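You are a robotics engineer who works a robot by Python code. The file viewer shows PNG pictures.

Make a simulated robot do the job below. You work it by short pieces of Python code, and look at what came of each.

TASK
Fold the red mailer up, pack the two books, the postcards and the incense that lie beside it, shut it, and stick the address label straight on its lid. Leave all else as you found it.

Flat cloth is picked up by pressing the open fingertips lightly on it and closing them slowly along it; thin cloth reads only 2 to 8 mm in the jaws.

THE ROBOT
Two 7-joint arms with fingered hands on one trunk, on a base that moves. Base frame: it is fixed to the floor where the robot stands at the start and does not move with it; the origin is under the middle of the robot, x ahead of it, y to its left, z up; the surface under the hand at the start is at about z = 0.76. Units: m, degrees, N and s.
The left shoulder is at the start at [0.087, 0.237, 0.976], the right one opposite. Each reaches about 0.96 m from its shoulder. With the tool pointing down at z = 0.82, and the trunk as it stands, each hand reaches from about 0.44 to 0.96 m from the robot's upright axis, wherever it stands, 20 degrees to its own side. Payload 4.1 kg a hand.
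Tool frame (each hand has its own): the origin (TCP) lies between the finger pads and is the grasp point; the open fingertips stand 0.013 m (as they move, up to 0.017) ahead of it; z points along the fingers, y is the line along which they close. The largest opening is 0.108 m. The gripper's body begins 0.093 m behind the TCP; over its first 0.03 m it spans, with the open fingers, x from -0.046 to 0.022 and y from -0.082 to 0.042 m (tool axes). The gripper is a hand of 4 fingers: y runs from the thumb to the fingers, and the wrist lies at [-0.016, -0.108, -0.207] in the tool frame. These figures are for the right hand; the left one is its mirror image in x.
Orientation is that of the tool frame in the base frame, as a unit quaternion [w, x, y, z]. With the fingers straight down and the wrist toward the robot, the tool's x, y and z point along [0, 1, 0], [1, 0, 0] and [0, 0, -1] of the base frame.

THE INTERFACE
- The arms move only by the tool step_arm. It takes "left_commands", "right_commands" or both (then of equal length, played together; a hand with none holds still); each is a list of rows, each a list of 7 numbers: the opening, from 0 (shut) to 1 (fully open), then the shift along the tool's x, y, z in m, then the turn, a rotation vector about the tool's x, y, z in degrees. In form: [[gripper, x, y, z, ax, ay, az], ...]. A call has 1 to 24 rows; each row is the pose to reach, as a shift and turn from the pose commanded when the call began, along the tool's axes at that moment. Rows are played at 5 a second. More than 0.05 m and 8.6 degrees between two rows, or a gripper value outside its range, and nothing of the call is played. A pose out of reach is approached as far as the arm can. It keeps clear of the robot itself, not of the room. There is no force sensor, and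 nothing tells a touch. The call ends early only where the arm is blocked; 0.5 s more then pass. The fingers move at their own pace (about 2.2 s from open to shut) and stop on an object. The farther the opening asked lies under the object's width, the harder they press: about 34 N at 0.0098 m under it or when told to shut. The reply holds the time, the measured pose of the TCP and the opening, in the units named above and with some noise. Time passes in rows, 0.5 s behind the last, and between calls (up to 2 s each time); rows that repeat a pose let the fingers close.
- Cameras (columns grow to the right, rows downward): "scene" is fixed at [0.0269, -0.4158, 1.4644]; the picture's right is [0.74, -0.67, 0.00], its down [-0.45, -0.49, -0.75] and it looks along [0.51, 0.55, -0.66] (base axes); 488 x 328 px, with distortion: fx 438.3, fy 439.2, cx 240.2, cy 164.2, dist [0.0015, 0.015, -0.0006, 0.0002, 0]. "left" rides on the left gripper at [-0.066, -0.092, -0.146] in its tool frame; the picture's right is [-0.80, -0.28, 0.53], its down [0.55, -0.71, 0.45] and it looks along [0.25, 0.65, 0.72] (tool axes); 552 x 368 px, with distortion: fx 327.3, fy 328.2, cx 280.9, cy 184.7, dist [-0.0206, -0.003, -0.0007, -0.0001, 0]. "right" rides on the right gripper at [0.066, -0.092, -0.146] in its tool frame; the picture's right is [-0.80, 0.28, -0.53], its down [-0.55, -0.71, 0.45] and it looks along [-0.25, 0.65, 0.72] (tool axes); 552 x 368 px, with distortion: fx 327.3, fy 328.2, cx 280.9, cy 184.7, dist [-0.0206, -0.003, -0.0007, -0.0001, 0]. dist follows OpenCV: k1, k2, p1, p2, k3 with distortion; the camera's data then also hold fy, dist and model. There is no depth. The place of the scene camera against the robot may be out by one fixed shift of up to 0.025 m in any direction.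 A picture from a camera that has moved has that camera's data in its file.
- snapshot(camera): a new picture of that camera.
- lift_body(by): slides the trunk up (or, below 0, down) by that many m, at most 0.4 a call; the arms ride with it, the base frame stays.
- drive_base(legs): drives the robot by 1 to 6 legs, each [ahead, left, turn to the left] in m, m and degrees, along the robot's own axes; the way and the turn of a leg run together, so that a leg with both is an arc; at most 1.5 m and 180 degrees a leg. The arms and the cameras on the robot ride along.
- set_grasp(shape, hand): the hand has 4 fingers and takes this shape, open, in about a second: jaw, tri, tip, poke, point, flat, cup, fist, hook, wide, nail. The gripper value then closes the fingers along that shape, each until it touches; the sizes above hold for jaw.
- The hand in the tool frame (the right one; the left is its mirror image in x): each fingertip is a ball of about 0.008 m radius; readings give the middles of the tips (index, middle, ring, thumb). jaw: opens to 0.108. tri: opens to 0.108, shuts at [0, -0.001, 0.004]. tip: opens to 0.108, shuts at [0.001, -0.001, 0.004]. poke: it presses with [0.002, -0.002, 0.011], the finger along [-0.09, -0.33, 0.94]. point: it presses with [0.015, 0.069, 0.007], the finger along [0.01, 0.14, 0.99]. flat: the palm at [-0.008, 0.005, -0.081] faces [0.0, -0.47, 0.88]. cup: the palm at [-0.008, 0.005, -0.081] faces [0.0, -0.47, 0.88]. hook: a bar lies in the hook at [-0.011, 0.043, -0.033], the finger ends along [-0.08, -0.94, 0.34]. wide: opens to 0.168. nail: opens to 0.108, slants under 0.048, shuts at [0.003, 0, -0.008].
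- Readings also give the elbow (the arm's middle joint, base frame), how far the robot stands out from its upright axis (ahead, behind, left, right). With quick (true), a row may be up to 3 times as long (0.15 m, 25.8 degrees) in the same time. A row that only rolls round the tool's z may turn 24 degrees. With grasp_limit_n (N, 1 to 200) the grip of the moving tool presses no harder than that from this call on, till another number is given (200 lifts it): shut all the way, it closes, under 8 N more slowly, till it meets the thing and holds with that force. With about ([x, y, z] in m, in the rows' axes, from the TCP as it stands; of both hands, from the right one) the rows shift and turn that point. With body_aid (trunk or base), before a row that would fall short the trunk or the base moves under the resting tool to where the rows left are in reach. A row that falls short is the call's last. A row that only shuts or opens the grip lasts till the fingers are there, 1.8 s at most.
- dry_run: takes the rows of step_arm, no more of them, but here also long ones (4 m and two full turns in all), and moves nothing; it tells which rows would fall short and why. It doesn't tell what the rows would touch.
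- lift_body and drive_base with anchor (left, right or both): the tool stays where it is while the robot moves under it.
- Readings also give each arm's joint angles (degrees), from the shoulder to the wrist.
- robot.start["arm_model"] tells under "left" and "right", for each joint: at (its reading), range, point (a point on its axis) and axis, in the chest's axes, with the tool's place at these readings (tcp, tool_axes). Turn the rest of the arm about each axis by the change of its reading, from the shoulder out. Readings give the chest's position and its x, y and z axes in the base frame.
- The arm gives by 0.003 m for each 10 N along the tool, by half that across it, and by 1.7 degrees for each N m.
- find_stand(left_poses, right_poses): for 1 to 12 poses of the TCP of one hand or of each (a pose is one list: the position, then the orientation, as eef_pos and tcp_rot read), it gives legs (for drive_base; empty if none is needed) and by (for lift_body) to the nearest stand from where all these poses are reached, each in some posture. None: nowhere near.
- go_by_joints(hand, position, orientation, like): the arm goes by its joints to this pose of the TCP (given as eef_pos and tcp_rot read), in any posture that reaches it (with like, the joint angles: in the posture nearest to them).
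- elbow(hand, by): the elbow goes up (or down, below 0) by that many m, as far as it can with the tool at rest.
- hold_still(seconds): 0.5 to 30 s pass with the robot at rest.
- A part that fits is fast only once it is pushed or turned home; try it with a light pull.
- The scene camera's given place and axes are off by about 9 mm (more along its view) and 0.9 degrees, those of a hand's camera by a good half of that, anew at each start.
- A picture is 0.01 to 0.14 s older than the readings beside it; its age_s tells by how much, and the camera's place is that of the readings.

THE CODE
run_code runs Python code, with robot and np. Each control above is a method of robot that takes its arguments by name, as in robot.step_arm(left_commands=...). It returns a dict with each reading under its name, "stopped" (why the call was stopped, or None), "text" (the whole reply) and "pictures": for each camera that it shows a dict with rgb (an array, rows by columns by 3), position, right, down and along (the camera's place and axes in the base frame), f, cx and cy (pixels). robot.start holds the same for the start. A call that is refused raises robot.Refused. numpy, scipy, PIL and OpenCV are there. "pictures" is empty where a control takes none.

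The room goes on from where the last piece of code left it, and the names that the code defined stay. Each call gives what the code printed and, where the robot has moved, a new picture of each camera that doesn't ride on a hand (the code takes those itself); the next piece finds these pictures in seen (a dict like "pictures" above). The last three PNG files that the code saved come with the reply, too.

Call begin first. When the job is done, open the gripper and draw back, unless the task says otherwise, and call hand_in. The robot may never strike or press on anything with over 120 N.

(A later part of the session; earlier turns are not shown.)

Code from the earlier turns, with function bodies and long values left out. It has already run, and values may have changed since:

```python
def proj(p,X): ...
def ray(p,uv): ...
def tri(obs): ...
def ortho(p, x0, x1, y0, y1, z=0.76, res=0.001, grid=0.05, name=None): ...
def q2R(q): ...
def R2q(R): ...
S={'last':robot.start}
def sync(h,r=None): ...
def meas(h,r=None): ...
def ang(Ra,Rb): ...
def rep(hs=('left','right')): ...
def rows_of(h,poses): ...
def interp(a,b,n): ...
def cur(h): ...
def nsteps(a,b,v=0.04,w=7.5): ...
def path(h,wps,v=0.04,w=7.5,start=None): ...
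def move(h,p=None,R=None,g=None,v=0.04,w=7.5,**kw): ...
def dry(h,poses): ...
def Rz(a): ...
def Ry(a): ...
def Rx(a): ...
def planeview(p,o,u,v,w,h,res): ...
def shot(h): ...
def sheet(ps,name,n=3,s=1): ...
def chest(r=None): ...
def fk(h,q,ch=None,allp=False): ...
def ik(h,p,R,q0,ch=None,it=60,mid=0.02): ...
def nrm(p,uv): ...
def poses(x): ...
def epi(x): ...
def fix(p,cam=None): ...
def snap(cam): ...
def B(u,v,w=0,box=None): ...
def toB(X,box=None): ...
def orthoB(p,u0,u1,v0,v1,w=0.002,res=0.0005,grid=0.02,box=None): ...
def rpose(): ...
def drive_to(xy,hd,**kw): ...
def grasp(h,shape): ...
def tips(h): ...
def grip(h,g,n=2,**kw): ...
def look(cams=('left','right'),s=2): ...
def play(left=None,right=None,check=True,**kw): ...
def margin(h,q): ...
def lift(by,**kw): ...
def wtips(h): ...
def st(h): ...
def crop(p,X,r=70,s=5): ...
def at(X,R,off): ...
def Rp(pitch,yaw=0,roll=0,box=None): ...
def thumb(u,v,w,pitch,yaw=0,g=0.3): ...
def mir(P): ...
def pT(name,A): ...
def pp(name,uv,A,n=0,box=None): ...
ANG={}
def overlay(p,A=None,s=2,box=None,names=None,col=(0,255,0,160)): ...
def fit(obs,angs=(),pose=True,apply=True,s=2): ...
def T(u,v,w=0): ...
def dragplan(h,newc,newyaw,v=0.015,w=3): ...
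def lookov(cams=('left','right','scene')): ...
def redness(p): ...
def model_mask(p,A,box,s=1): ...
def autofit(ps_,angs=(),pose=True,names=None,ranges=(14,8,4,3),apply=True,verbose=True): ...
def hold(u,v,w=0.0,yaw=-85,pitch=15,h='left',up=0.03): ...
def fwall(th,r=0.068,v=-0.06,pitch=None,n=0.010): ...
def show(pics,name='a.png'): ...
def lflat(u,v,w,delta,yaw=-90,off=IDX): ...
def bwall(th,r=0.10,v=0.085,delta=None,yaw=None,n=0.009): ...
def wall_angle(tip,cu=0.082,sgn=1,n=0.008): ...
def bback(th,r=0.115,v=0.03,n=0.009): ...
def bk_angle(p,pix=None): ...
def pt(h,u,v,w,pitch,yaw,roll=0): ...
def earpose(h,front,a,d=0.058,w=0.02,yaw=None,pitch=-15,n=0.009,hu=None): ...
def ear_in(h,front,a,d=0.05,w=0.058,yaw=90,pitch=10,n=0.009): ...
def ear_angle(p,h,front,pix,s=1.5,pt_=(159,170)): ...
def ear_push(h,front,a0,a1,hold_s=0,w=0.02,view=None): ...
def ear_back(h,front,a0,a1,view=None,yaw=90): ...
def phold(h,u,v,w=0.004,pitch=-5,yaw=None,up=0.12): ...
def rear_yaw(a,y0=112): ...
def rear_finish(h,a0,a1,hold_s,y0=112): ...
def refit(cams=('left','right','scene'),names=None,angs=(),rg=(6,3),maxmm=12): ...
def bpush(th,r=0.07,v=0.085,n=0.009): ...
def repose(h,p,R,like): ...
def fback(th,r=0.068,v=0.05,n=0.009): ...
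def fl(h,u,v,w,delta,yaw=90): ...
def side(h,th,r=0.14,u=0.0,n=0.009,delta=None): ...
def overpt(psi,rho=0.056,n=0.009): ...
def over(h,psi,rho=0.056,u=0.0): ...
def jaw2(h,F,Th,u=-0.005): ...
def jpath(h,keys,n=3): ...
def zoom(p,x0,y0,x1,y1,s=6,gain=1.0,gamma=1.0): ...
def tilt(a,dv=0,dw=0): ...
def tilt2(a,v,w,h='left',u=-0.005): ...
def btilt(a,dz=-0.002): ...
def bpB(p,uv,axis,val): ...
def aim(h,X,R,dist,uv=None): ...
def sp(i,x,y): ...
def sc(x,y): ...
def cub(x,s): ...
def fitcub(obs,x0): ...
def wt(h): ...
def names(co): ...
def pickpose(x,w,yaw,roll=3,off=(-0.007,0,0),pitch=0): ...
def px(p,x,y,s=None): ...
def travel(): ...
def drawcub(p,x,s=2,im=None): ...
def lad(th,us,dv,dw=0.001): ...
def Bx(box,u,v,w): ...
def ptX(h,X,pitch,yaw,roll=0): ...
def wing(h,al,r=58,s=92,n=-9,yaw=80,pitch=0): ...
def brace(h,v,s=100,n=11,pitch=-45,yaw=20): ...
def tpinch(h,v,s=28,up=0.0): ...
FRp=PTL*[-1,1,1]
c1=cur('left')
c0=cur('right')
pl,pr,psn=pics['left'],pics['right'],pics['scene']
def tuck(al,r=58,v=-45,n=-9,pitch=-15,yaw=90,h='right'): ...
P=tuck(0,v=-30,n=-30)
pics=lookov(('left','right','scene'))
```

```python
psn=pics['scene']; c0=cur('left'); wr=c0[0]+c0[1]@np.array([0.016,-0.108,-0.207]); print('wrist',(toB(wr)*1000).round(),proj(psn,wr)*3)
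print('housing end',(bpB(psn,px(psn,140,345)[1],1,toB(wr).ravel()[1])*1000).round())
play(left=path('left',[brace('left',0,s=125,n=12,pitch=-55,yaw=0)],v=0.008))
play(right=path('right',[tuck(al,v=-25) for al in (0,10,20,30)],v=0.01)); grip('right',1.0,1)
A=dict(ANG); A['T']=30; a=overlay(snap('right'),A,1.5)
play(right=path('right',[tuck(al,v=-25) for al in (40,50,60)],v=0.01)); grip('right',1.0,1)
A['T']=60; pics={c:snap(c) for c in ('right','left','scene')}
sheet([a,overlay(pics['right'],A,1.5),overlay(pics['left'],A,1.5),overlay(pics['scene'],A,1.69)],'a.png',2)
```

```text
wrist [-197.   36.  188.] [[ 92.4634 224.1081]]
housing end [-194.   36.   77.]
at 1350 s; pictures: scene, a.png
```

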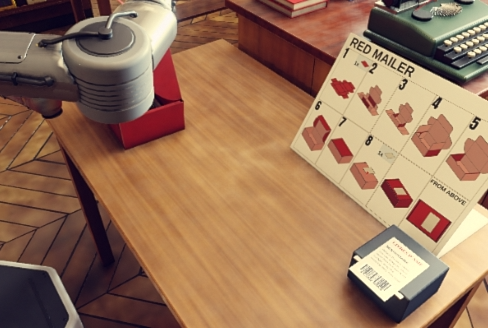

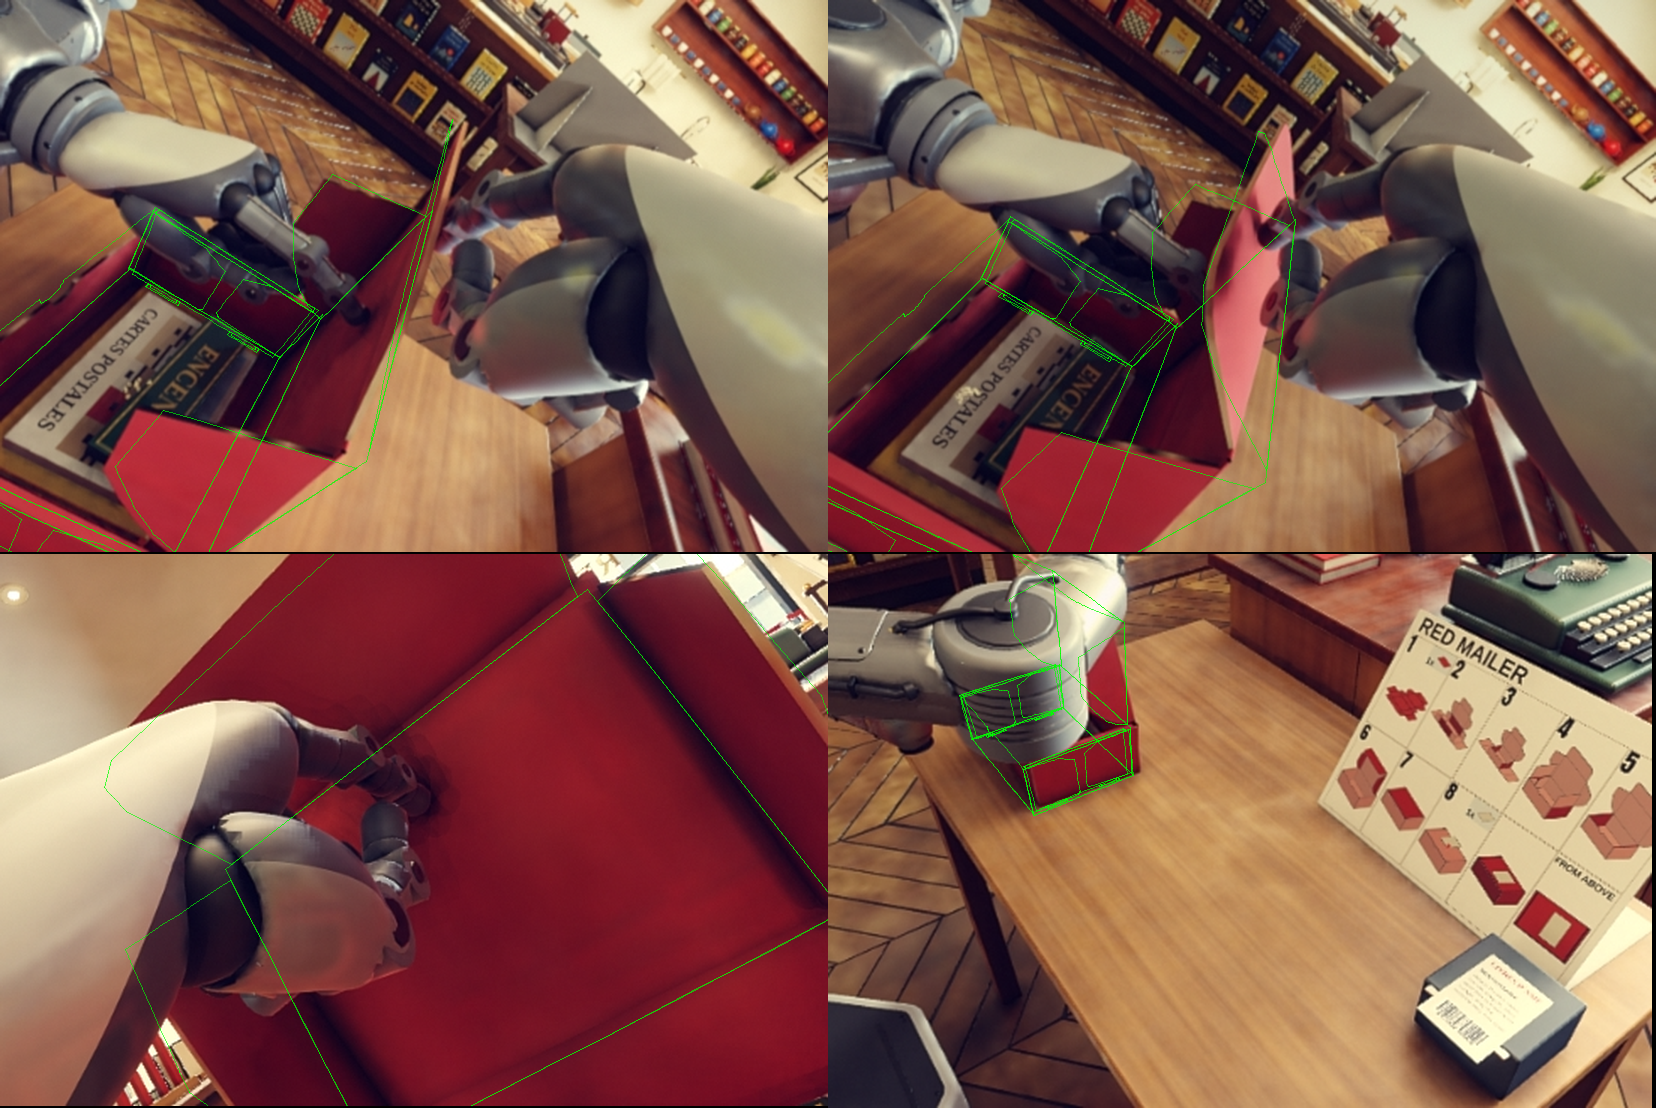

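```python
pl,pr,psn=pics['left'],pics['right'],pics['scene']
ANG['T']=45
fit([(pr,'lid',(324,-110),(402,452),1.5),(pr,'WR',(292,-183),(197,429),1.5),(pr,'T',(401,92),(458,125),1.5),(pr,'T',(396,-99),(379,290),1.5),(pr,'WL',(292,183),(367,201),1.5),
     (psn,'SR',(83,-121),(312,219),1.69),(psn,'SR',(-83,-121),(208,259),1.69),(psn,'SR',(-83,-204),(197,214),1.69),(psn,'Bk',(166,-118),(310,171),1.69),(pl,'lid',(324,-110),(594,21),1.5),(pl,'WR',(292,-183),(712,10),1.5)],angs=('Bk','lid','T'))
show(pics); print((wtips('left')*1000).round(1)[0],(wtips('right')*1000).round(1)[0])
```

```text
box [0.4882 0.4861 0.76  ] yaw -11.58 {'Bk': 81.6, 'lid': 15.6, 'T': 35.1} res [9.4 0.6 1.3 0.4 2.  1.1 2.  2.7 0.8 3.2 3. ]
[ 66.1  -0.2 211.7] [ 43.2 -22.7 287.2]
at 1350 s; pictures: a.png
```

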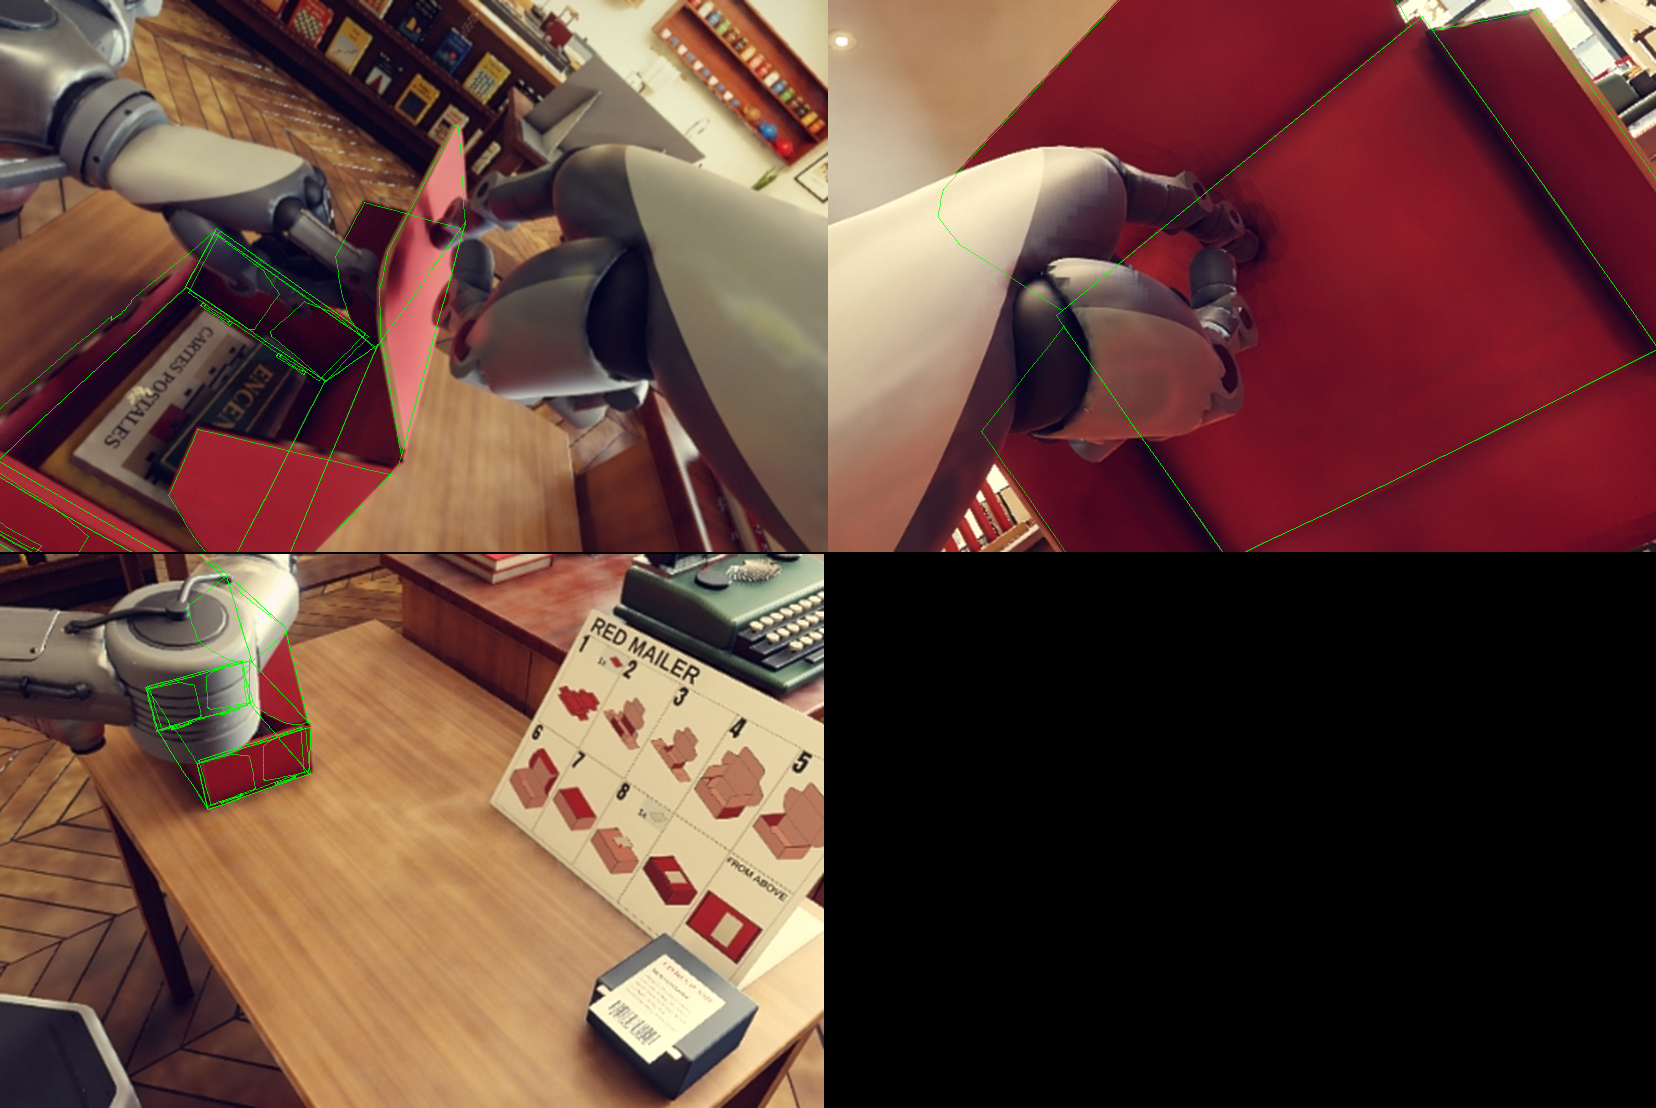

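```python
play(right=path('right',[tuck(al,v=v_,r=r_) for al,v_,r_ in [(36,-15,60),(42,-5,64),(50,0,66),(60,0,66),(68,0,66)]],v=0.008)); grip('right',1.0,2)
A=dict(ANG); A['T']=68; pics={c:snap(c) for c in ('right','left','scene')}
sheet([overlay(pics['right'],A,1.5),overlay(pics['left'],A,1.5),overlay(pics['scene'],A,1.69)],'a.png',2)
print((wtips('left')*1000).round(1)[0],(wtips('right')*1000).round(1)[0])
```

```text
[ 68.4   0.5 213.9] [ 12.7   1.4 268.9]
at 1354 s; pictures: scene, a.png
```

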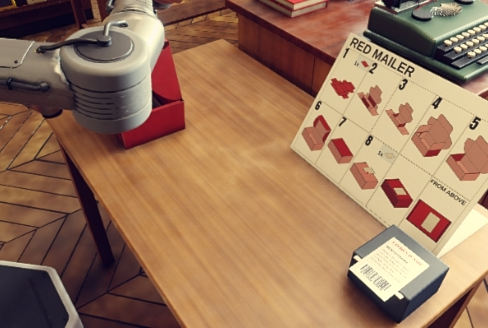

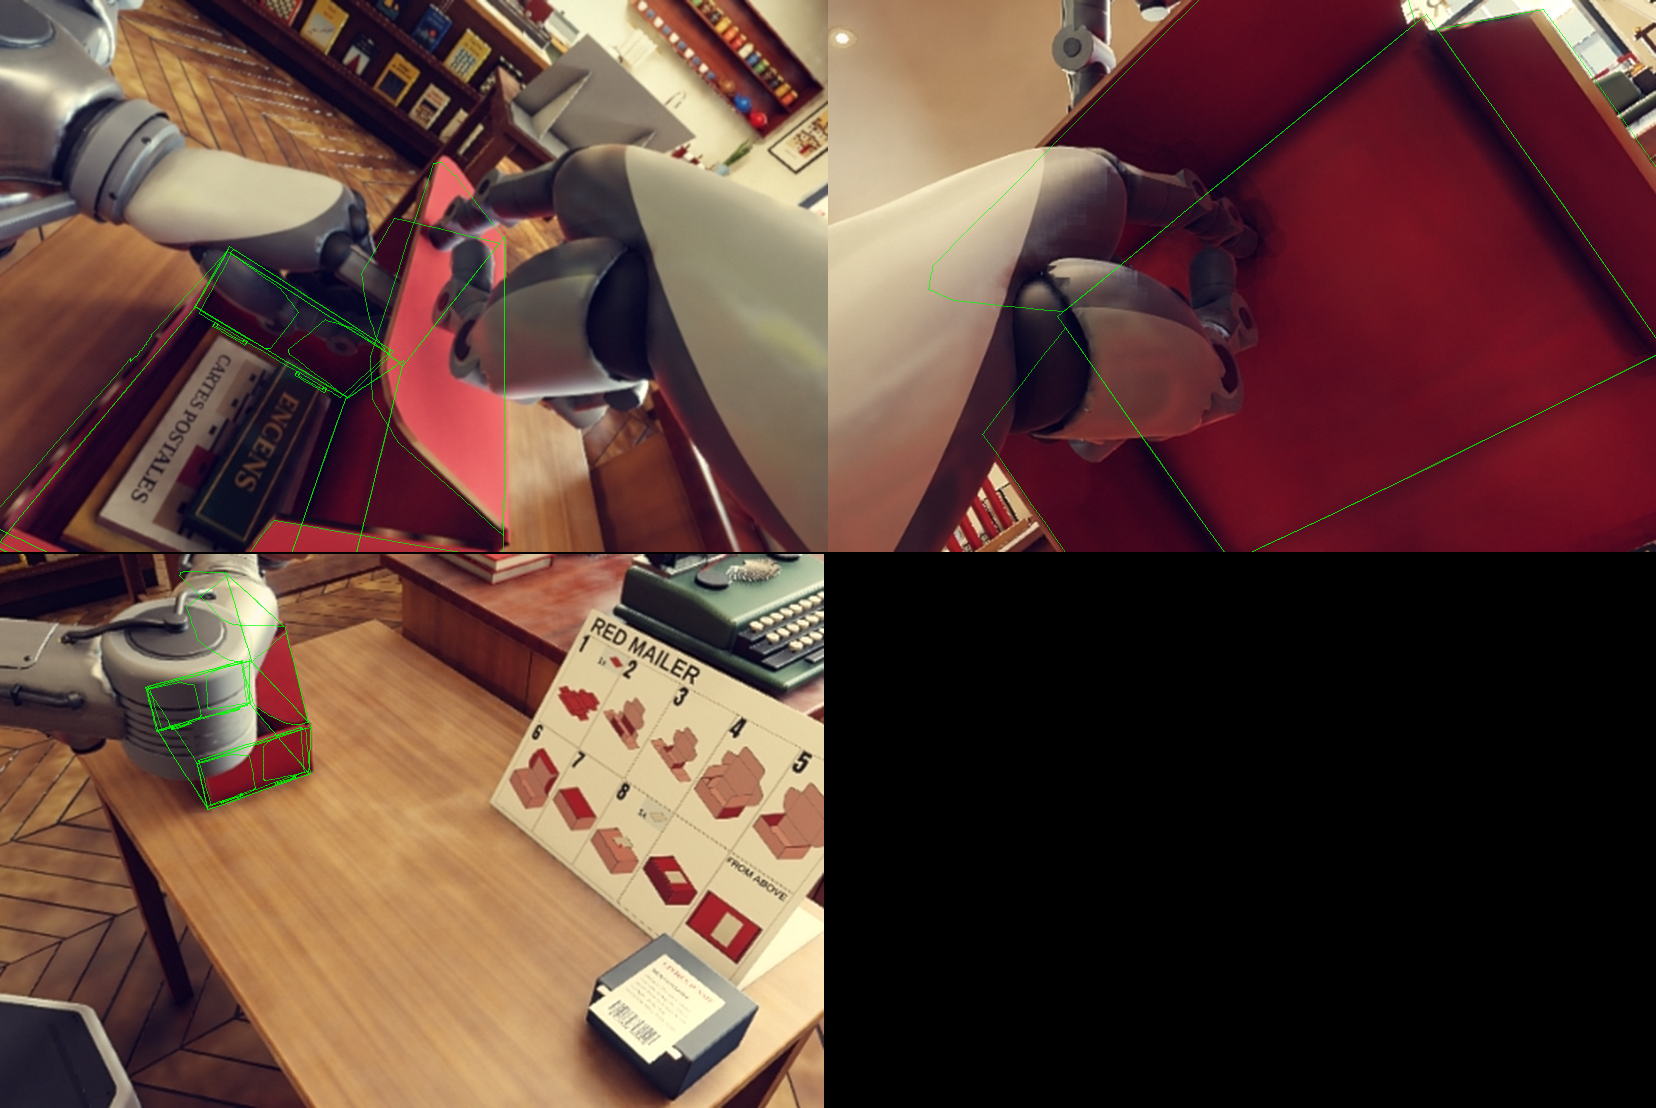

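```python
seq=[(70,122),(73,116),(76,110),(80,105),(84,100),(88,95),(92,91),(96,87),(100,83),(104,80)]
play(right=[tuck(al,v=0,r=65) for al,s_ in seq],left=[brace('left',0,s=s_,n=11,pitch=-55,yaw=2) for al,s_ in seq])
S['last']=robot.hold_still(seconds=4.5)
A=dict(ANG); A['T']=100; pics={c:snap(c) for c in ('right','left','scene')}
print((wtips('left')*1000).round(1)[0],(wtips('right')*1000).round(1)[0])
play(right=path('right',[tuck(al,v=0,r=65) for al in (90,75,60,45)]+[tuck(45,v=-20,r=65,n=-30)],v=0.015))
S['last']=robot.hold_still(seconds=1)
A2=dict(ANG); A2['T']=70
sheet([overlay(pics['right'],A,1.5),overlay(pics['left'],A,1.5),overlay(snap('right'),A2,1.5),overlay(snap('left'),A2,1.5)],'a.png',2)
```

```text
[ 73.6  -0.2 163.3] [  9.9  -0.8 228.2]
at 1364 s; pictures: scene, a.png
```

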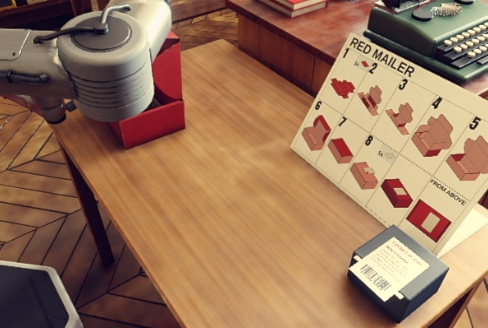

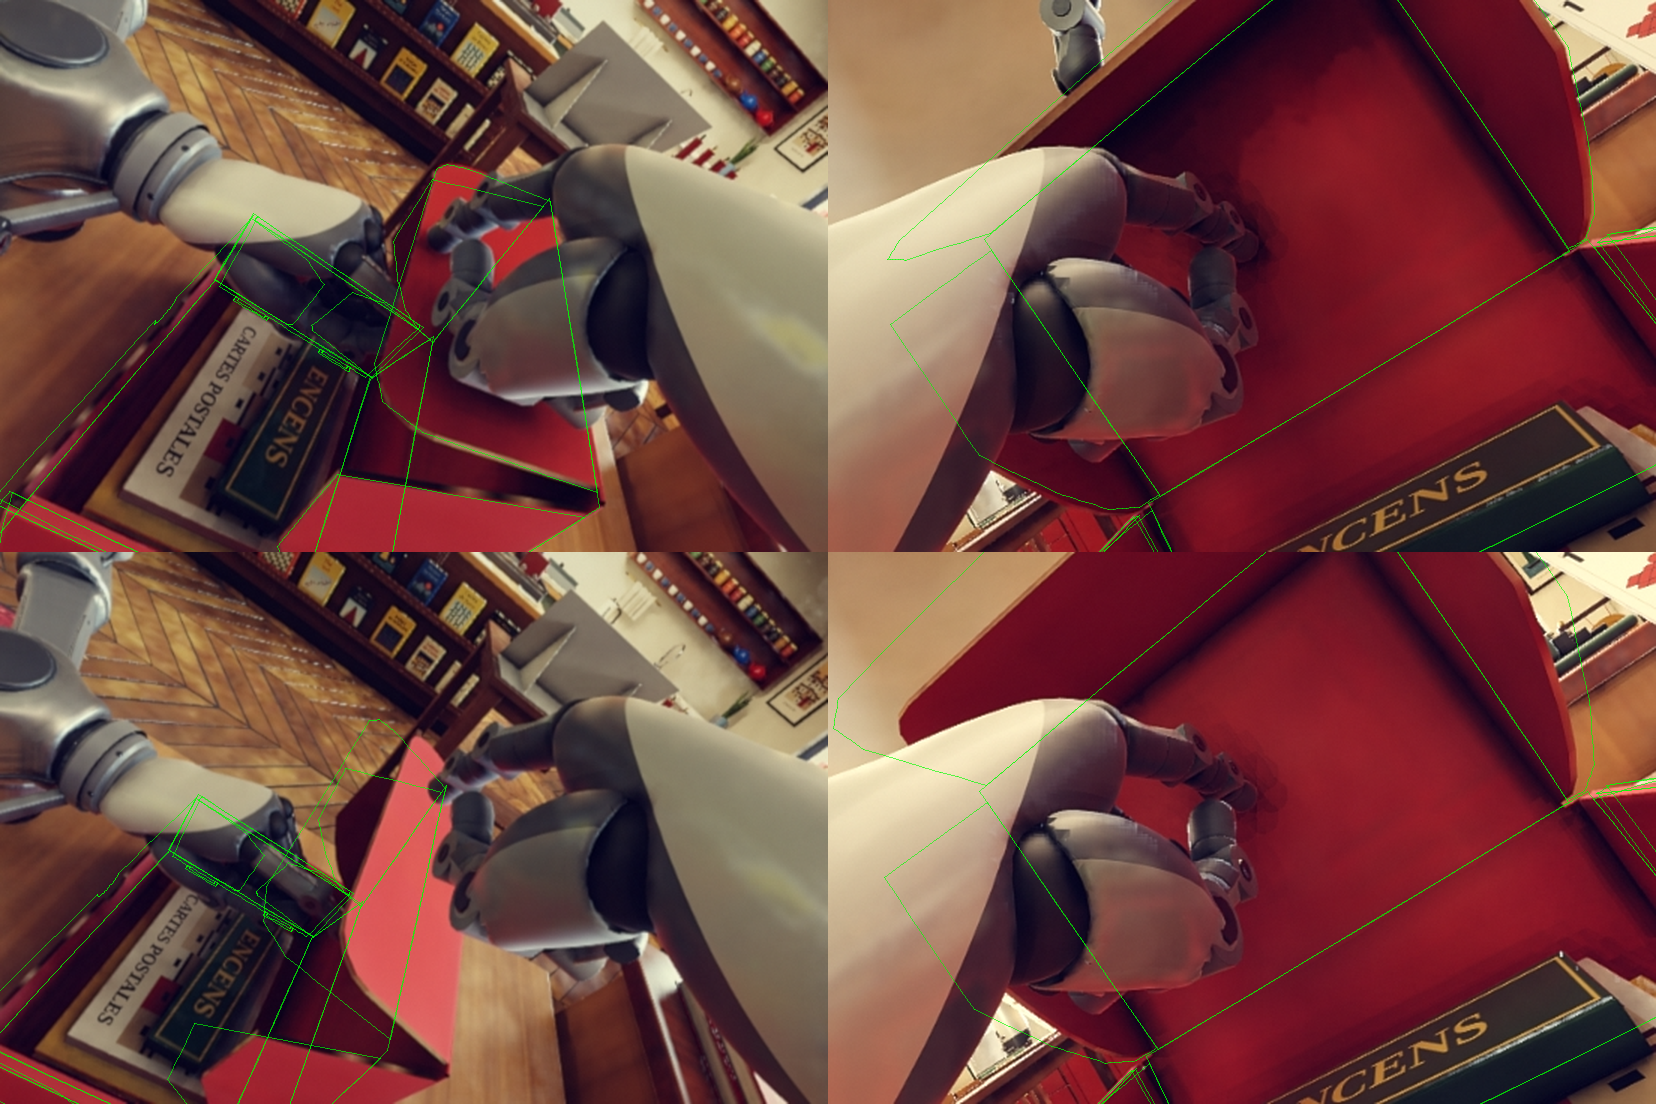

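```python
c0=cur('left'); c1=cur('right')
play(left=path('left',[(c0[0]+B(-0.10,0,0.01)-B(0,0,0),None),ptX('left',B(-0.12,0.06,0.17),-30,-20)],v=0.025),
     right=path('right',[(c1[0]+B(0.02,-0.10,0.02)-B(0,0,0),None),ptX('right',B(0.10,-0.20,0.30),-5,80)],v=0.025))
ANG.update(Bk=84,lid=2,T=72)
pics=lookov(('left','right','scene'))
```

```text
at 1367 s; pictures: scene, left.png, right.png, scene.png
```

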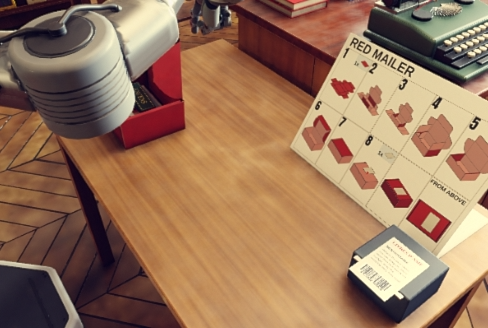

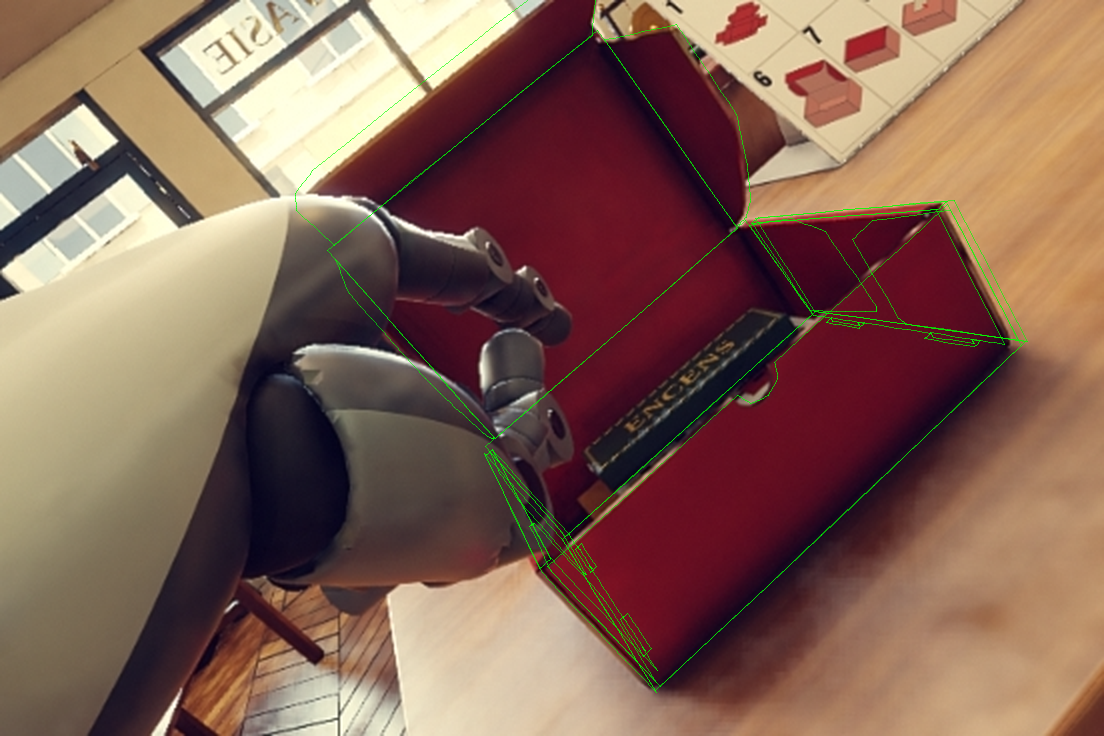

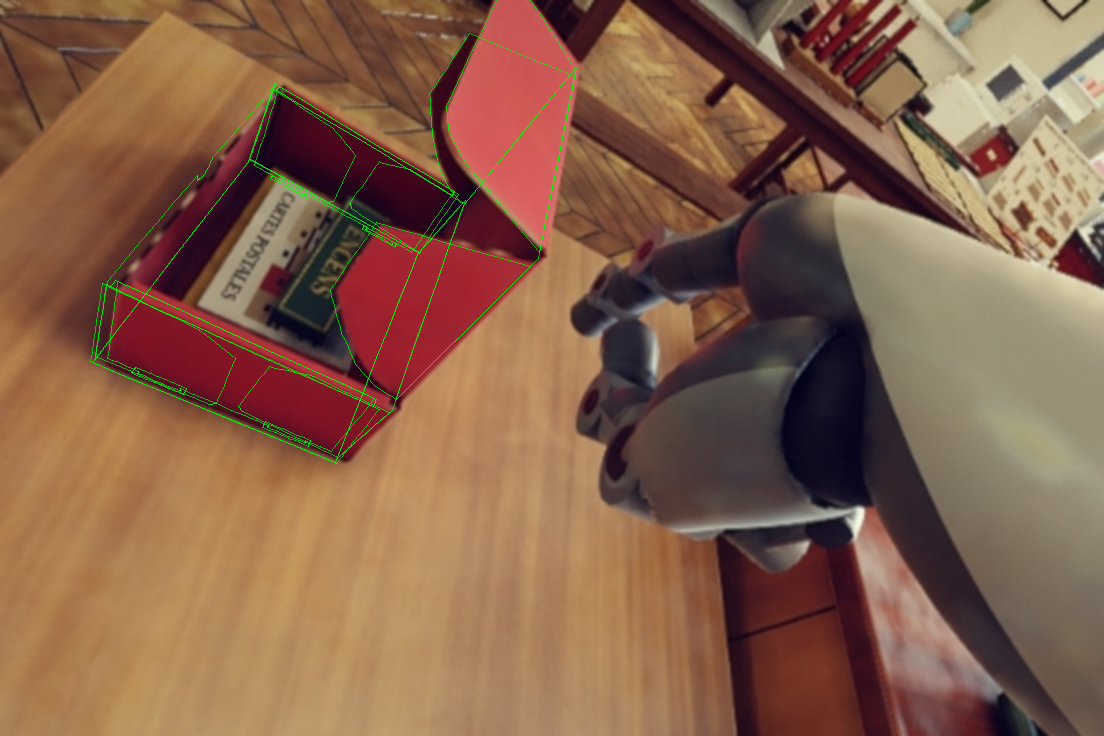

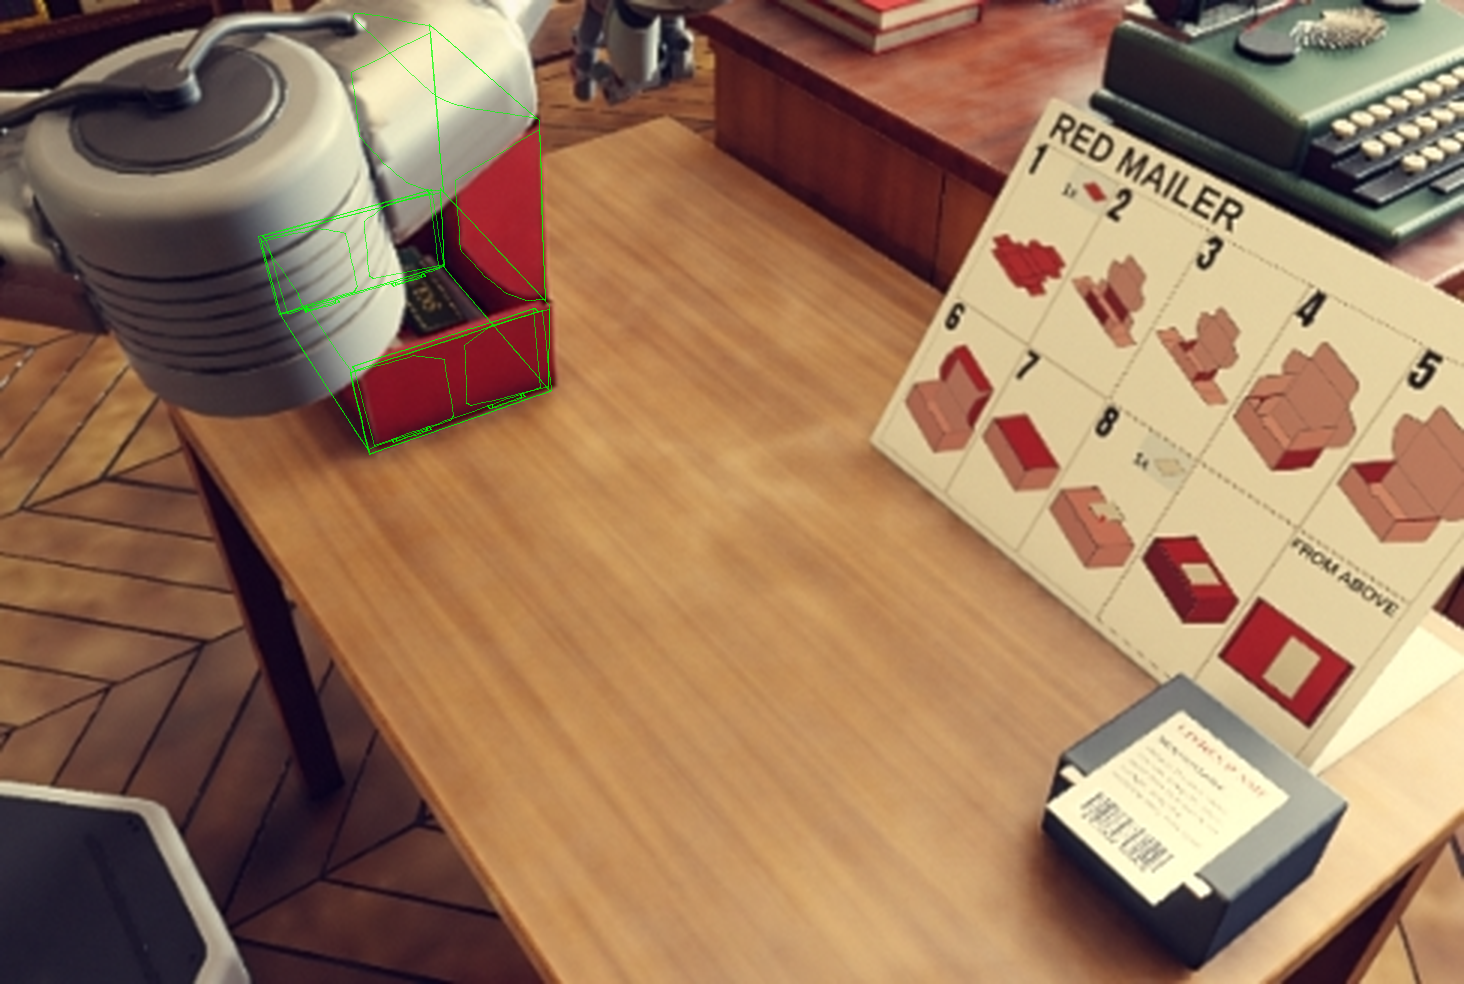

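```python
pl,pr,psn=pics['left'],pics['right'],pics['scene']
fit([(pr,'SL',(-83,204),(277,86)),(pr,'SR',(-83,-204),(108,286)),(pr,'SR',(-83,-121),(96,358)),(pr,'SR',(83,-121),(346,461)),(psn,'SR',(83,-121),(554,386)),(psn,'SR',(-83,-121),(375,449)),
     (pl,'SL',(-83,121),(656,690)),(pl,'SL',(-83,204),(537,572)),(pl,'SR',(-83,-204),(942,202)),(pl,'SR',(-83,-121),(1014,343))])
fit([(pr,'WR',(292,-183),(378,226)),(pr,'WR',(234,-183),(334,290)),(pr,'lid',(324,-110),(544,257)),(pr,'lid',(324,110),(579,69)),(pr,'WL',(292,183),(471,35)),(pr,'T',(401,-92),(447,118)),(pl,'WR',(292,-183),(671,27)),(pl,'WR',(234,-183),(731,115)),(pl,'T',(401,92),(305,193)),(pr,'Bk',(166,-118),(401,405))],angs=('Bk','lid','WL','WR','T'),pose=False)
def lidp(a,s=140,v=0,n=-10,pitch=-15,yaw=90,bk=90):
    A=dict(ANG); A['Bk']=bk; A['lid']=a
    return ptX('right',pp('lid',(166+s,v),A,n=n),pitch,yaw)
play(left=path('left',[ptX('left',B(-0.125,0.0,0.10),-22,-10),ptX('left',B(-0.11,0.0,0.045),-22,-10),ptX('left',B(-0.095,0.0,0.045),-22,-10)],v=0.02),
     right=path('right',[ptX('right',B(0.14,-0.13,0.26),-15,90),lidp(-6,n=-28)],v=0.025))
play(right=path('right',[lidp(a) for a in (-6,0,5,10,15,20)],v=0.008)); grip('right',1.0,1)
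A=dict(ANG); A.update(Bk=90,lid=20); a=overlay(snap('right'),A,1.5); b=overlay(snap('left'),A,1.5)
sheet([a,b,overlay(snap('scene'),A,1.69)],'a.png',2)
```

```text
box [0.4921 0.4878 0.76  ] yaw -10.96 {} res [0.9 2.4 3.3 1.  0.4 0.9 2.2 0.8 1.  1.2]
box [0.4921 0.4878 0.76  ] yaw -10.96 {'Bk': 85.4, 'lid': 0.3, 'WL': 92.0, 'WR': 84.7, 'T': 75.4} res [3.2 1.3 0.4 1.7 0.4 1.7 0.5 0.6 1.5 2.3]
at 1373 s; pictures: scene, a.png
```

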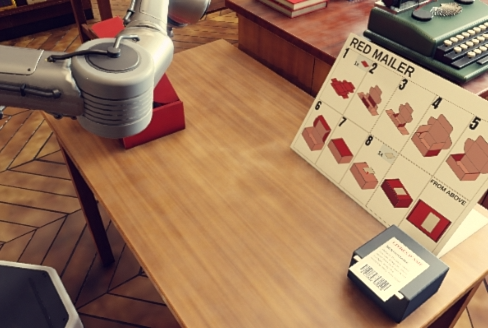

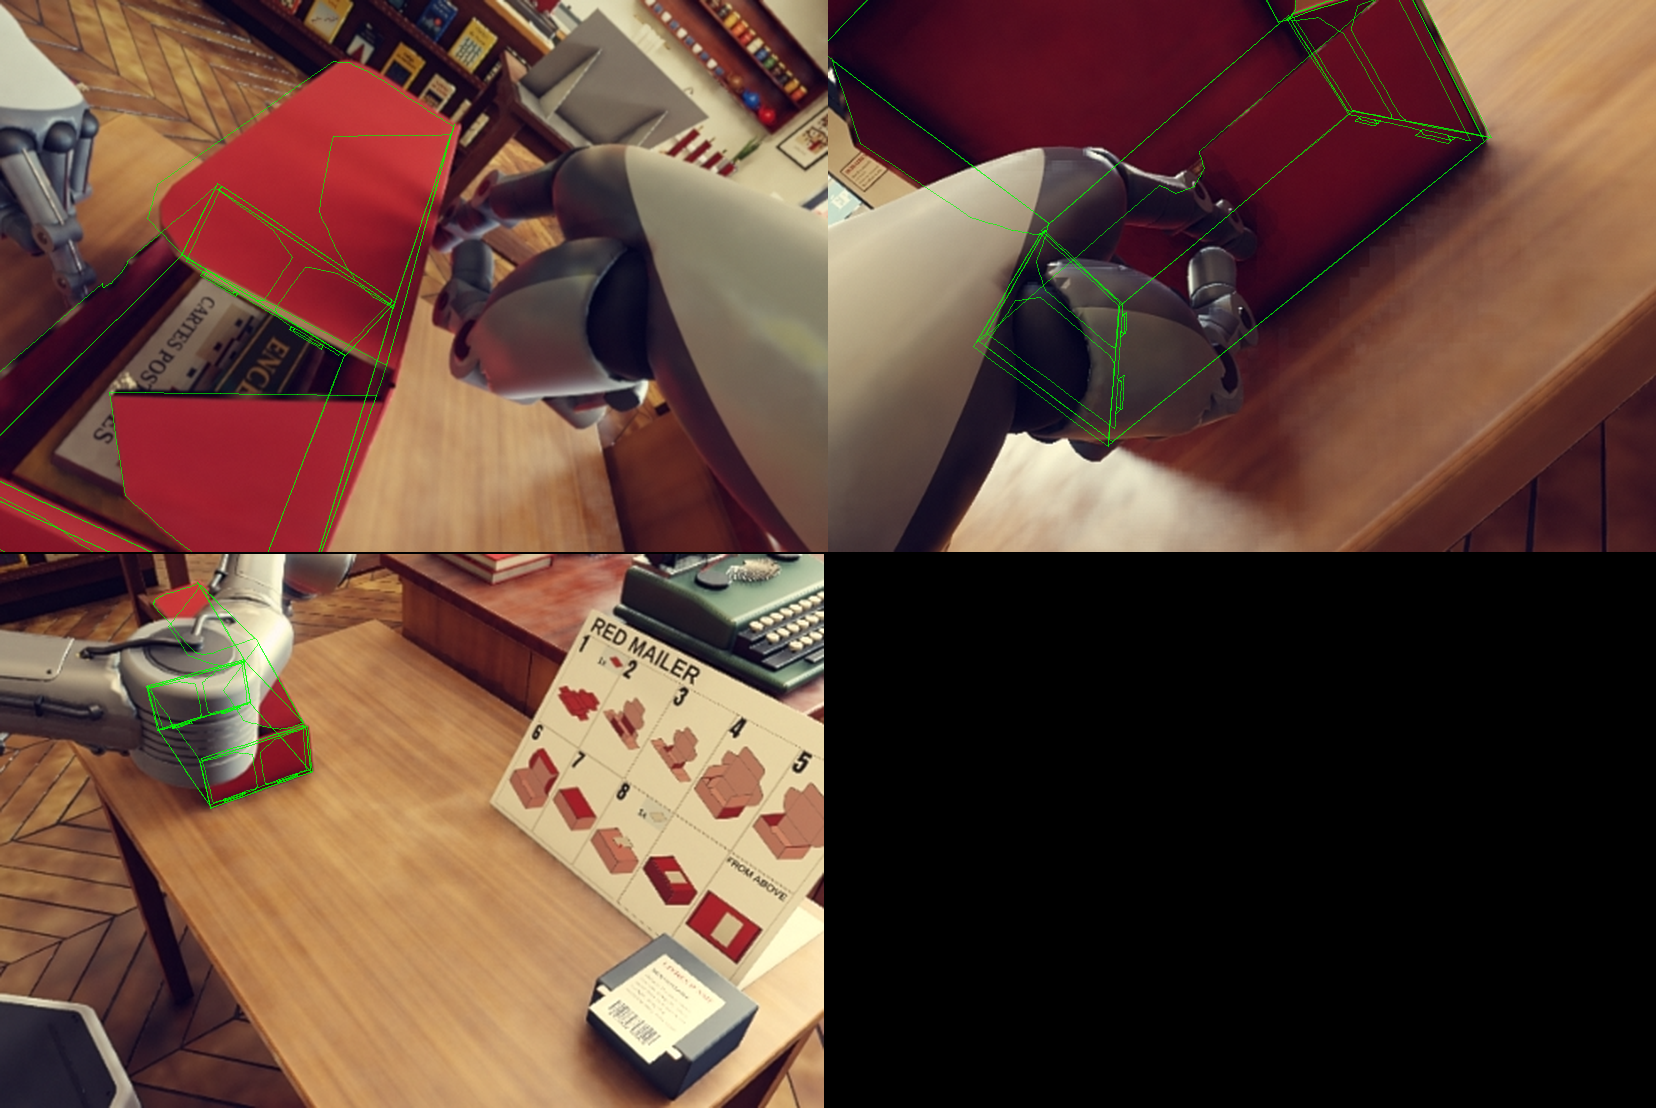

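```python
play(right=path('right',[lidp(a) for a in (25,30,35,40,44,48)],v=0.008)); grip('right',1.0,1)
ANG.update(Bk=90,lid=48)
def tuckp(a,al,r=52,v=0,n=-10,pitch=-25,yaw=-10):
    A=dict(ANG); A.update(lid=a,T=al)
    return ptX('left',pp('T',(324+r,v),A,n=n),pitch,yaw)
for a_,al in [(48,75),(52,90),(55,106),(62,106),(66,106)]:
    A=dict(ANG); A.update(lid=a_,T=al); print(a_,al,'tip',(toB(pp('T',(402,0),A))*1000).round(1),'finger',(toB(pp('T',(376,0),A,n=-10))*1000).round(1))
play(left=path('left',[ptX('left',B(-0.15,0.0,0.07),-22,-10),tuckp(48,75,n=-45),tuckp(48,75,n=-25)],v=0.02))
pics=lookov(('left','right','scene'))
```

```text
48 75 tip [[-100.8    0.   148.7]] finger [[-84.5   0.  171.3]]
52 90 tip [[-90.5   0.  121.3]] finger [[-82.4  -0.  148. ]]
55 106 tip [[-72.8  -0.  102.4]] finger [[-73.8   0.  130.2]]
62 106 tip [[-73.7  -0.   83.4]] finger [[-78.1  -0.  110.9]]
66 106 tip [[-73.2   0.   72.5]] finger [[-79.5  -0.   99.7]]
at 1379 s; pictures: scene, left.png, right.png, scene.png
```

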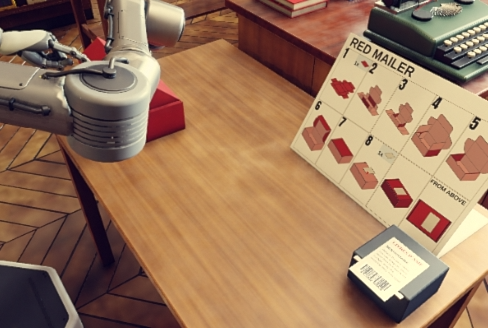

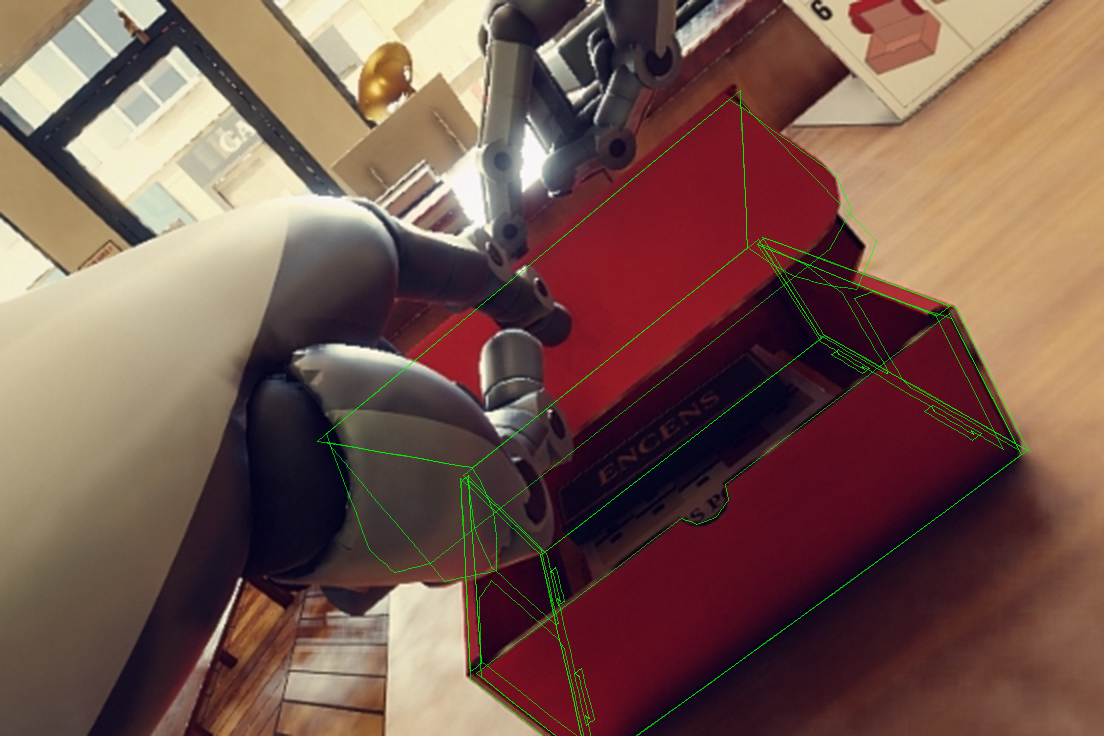

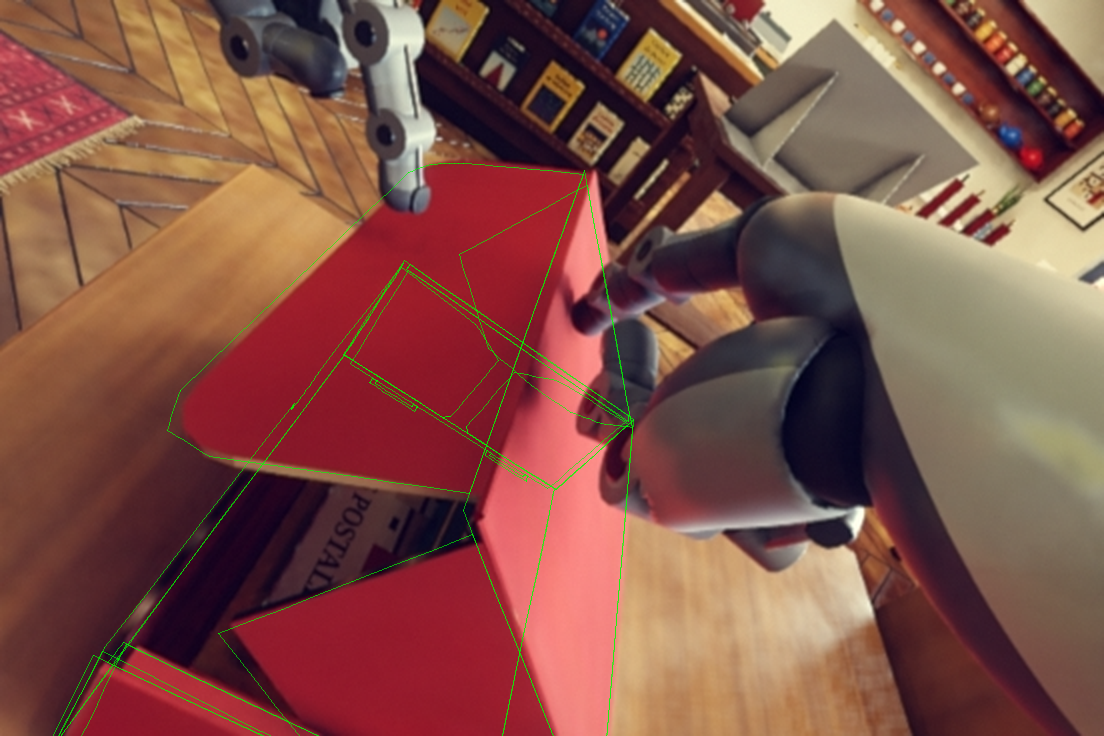

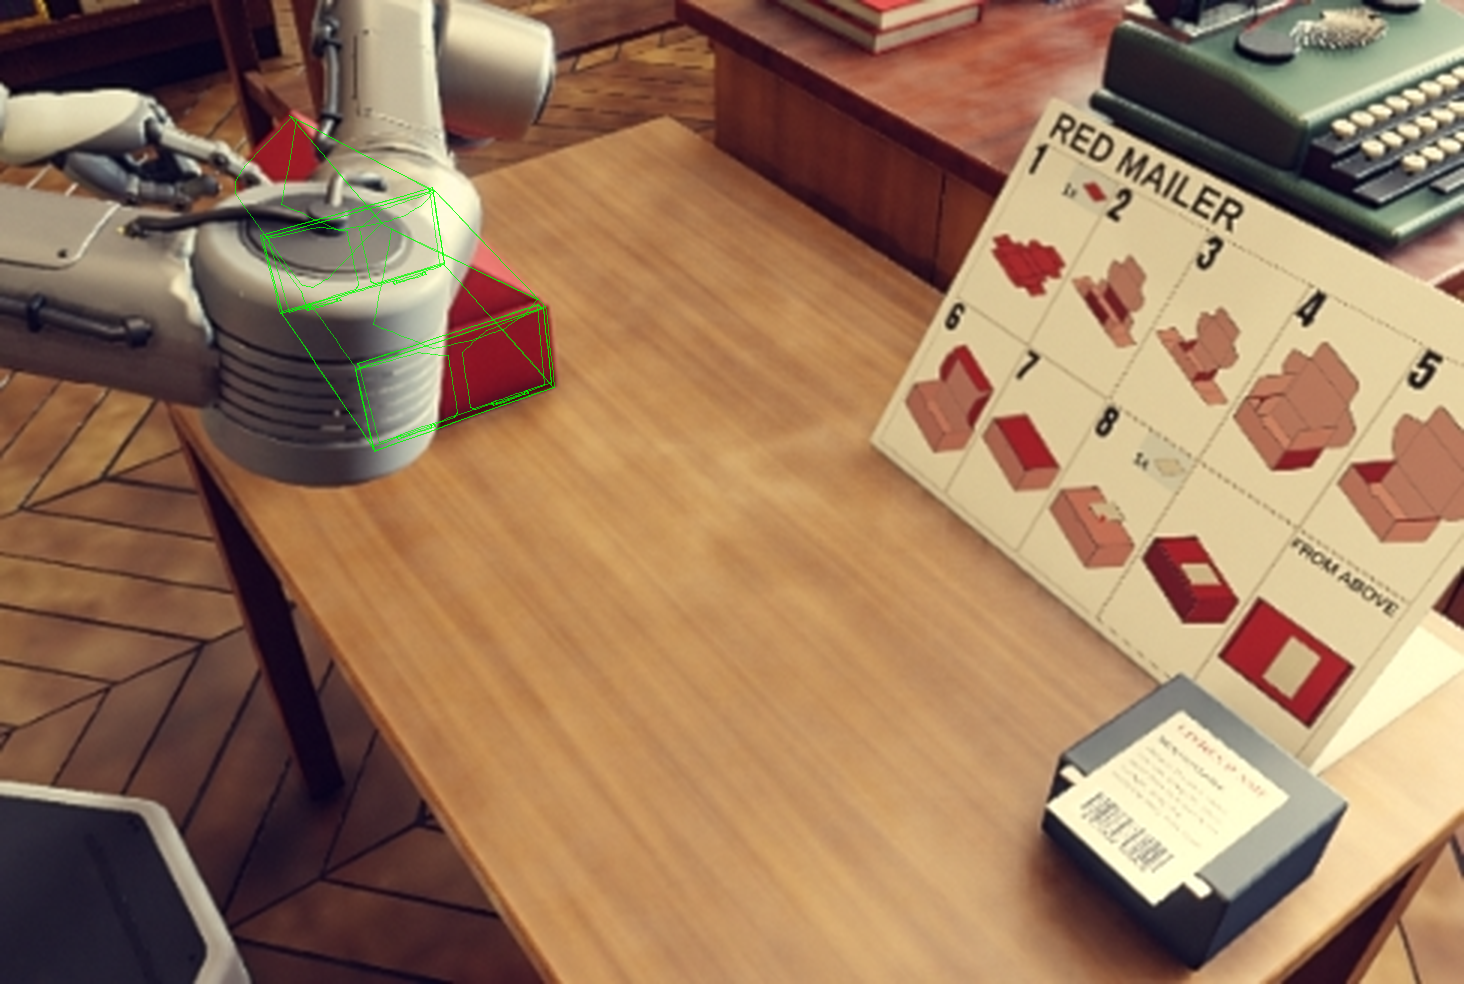

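```python
play(left=path('left',[tuckp(48,75)],v=0.006))
seq=[(48,78),(48.5,82),(49,86),(50,90),(51,94),(52,98),(53,102),(54,105),(55,107),(56,107),(56,107)]
play(left=[tuckp(a_,al) for a_,al in seq],right=[lidp(a_,n=-9) for a_,al in seq])
ANG.update(lid=56,T=107)
pics=lookov(('left','right'))
```

```text
at 1382 s; pictures: scene, left.png, right.png
```

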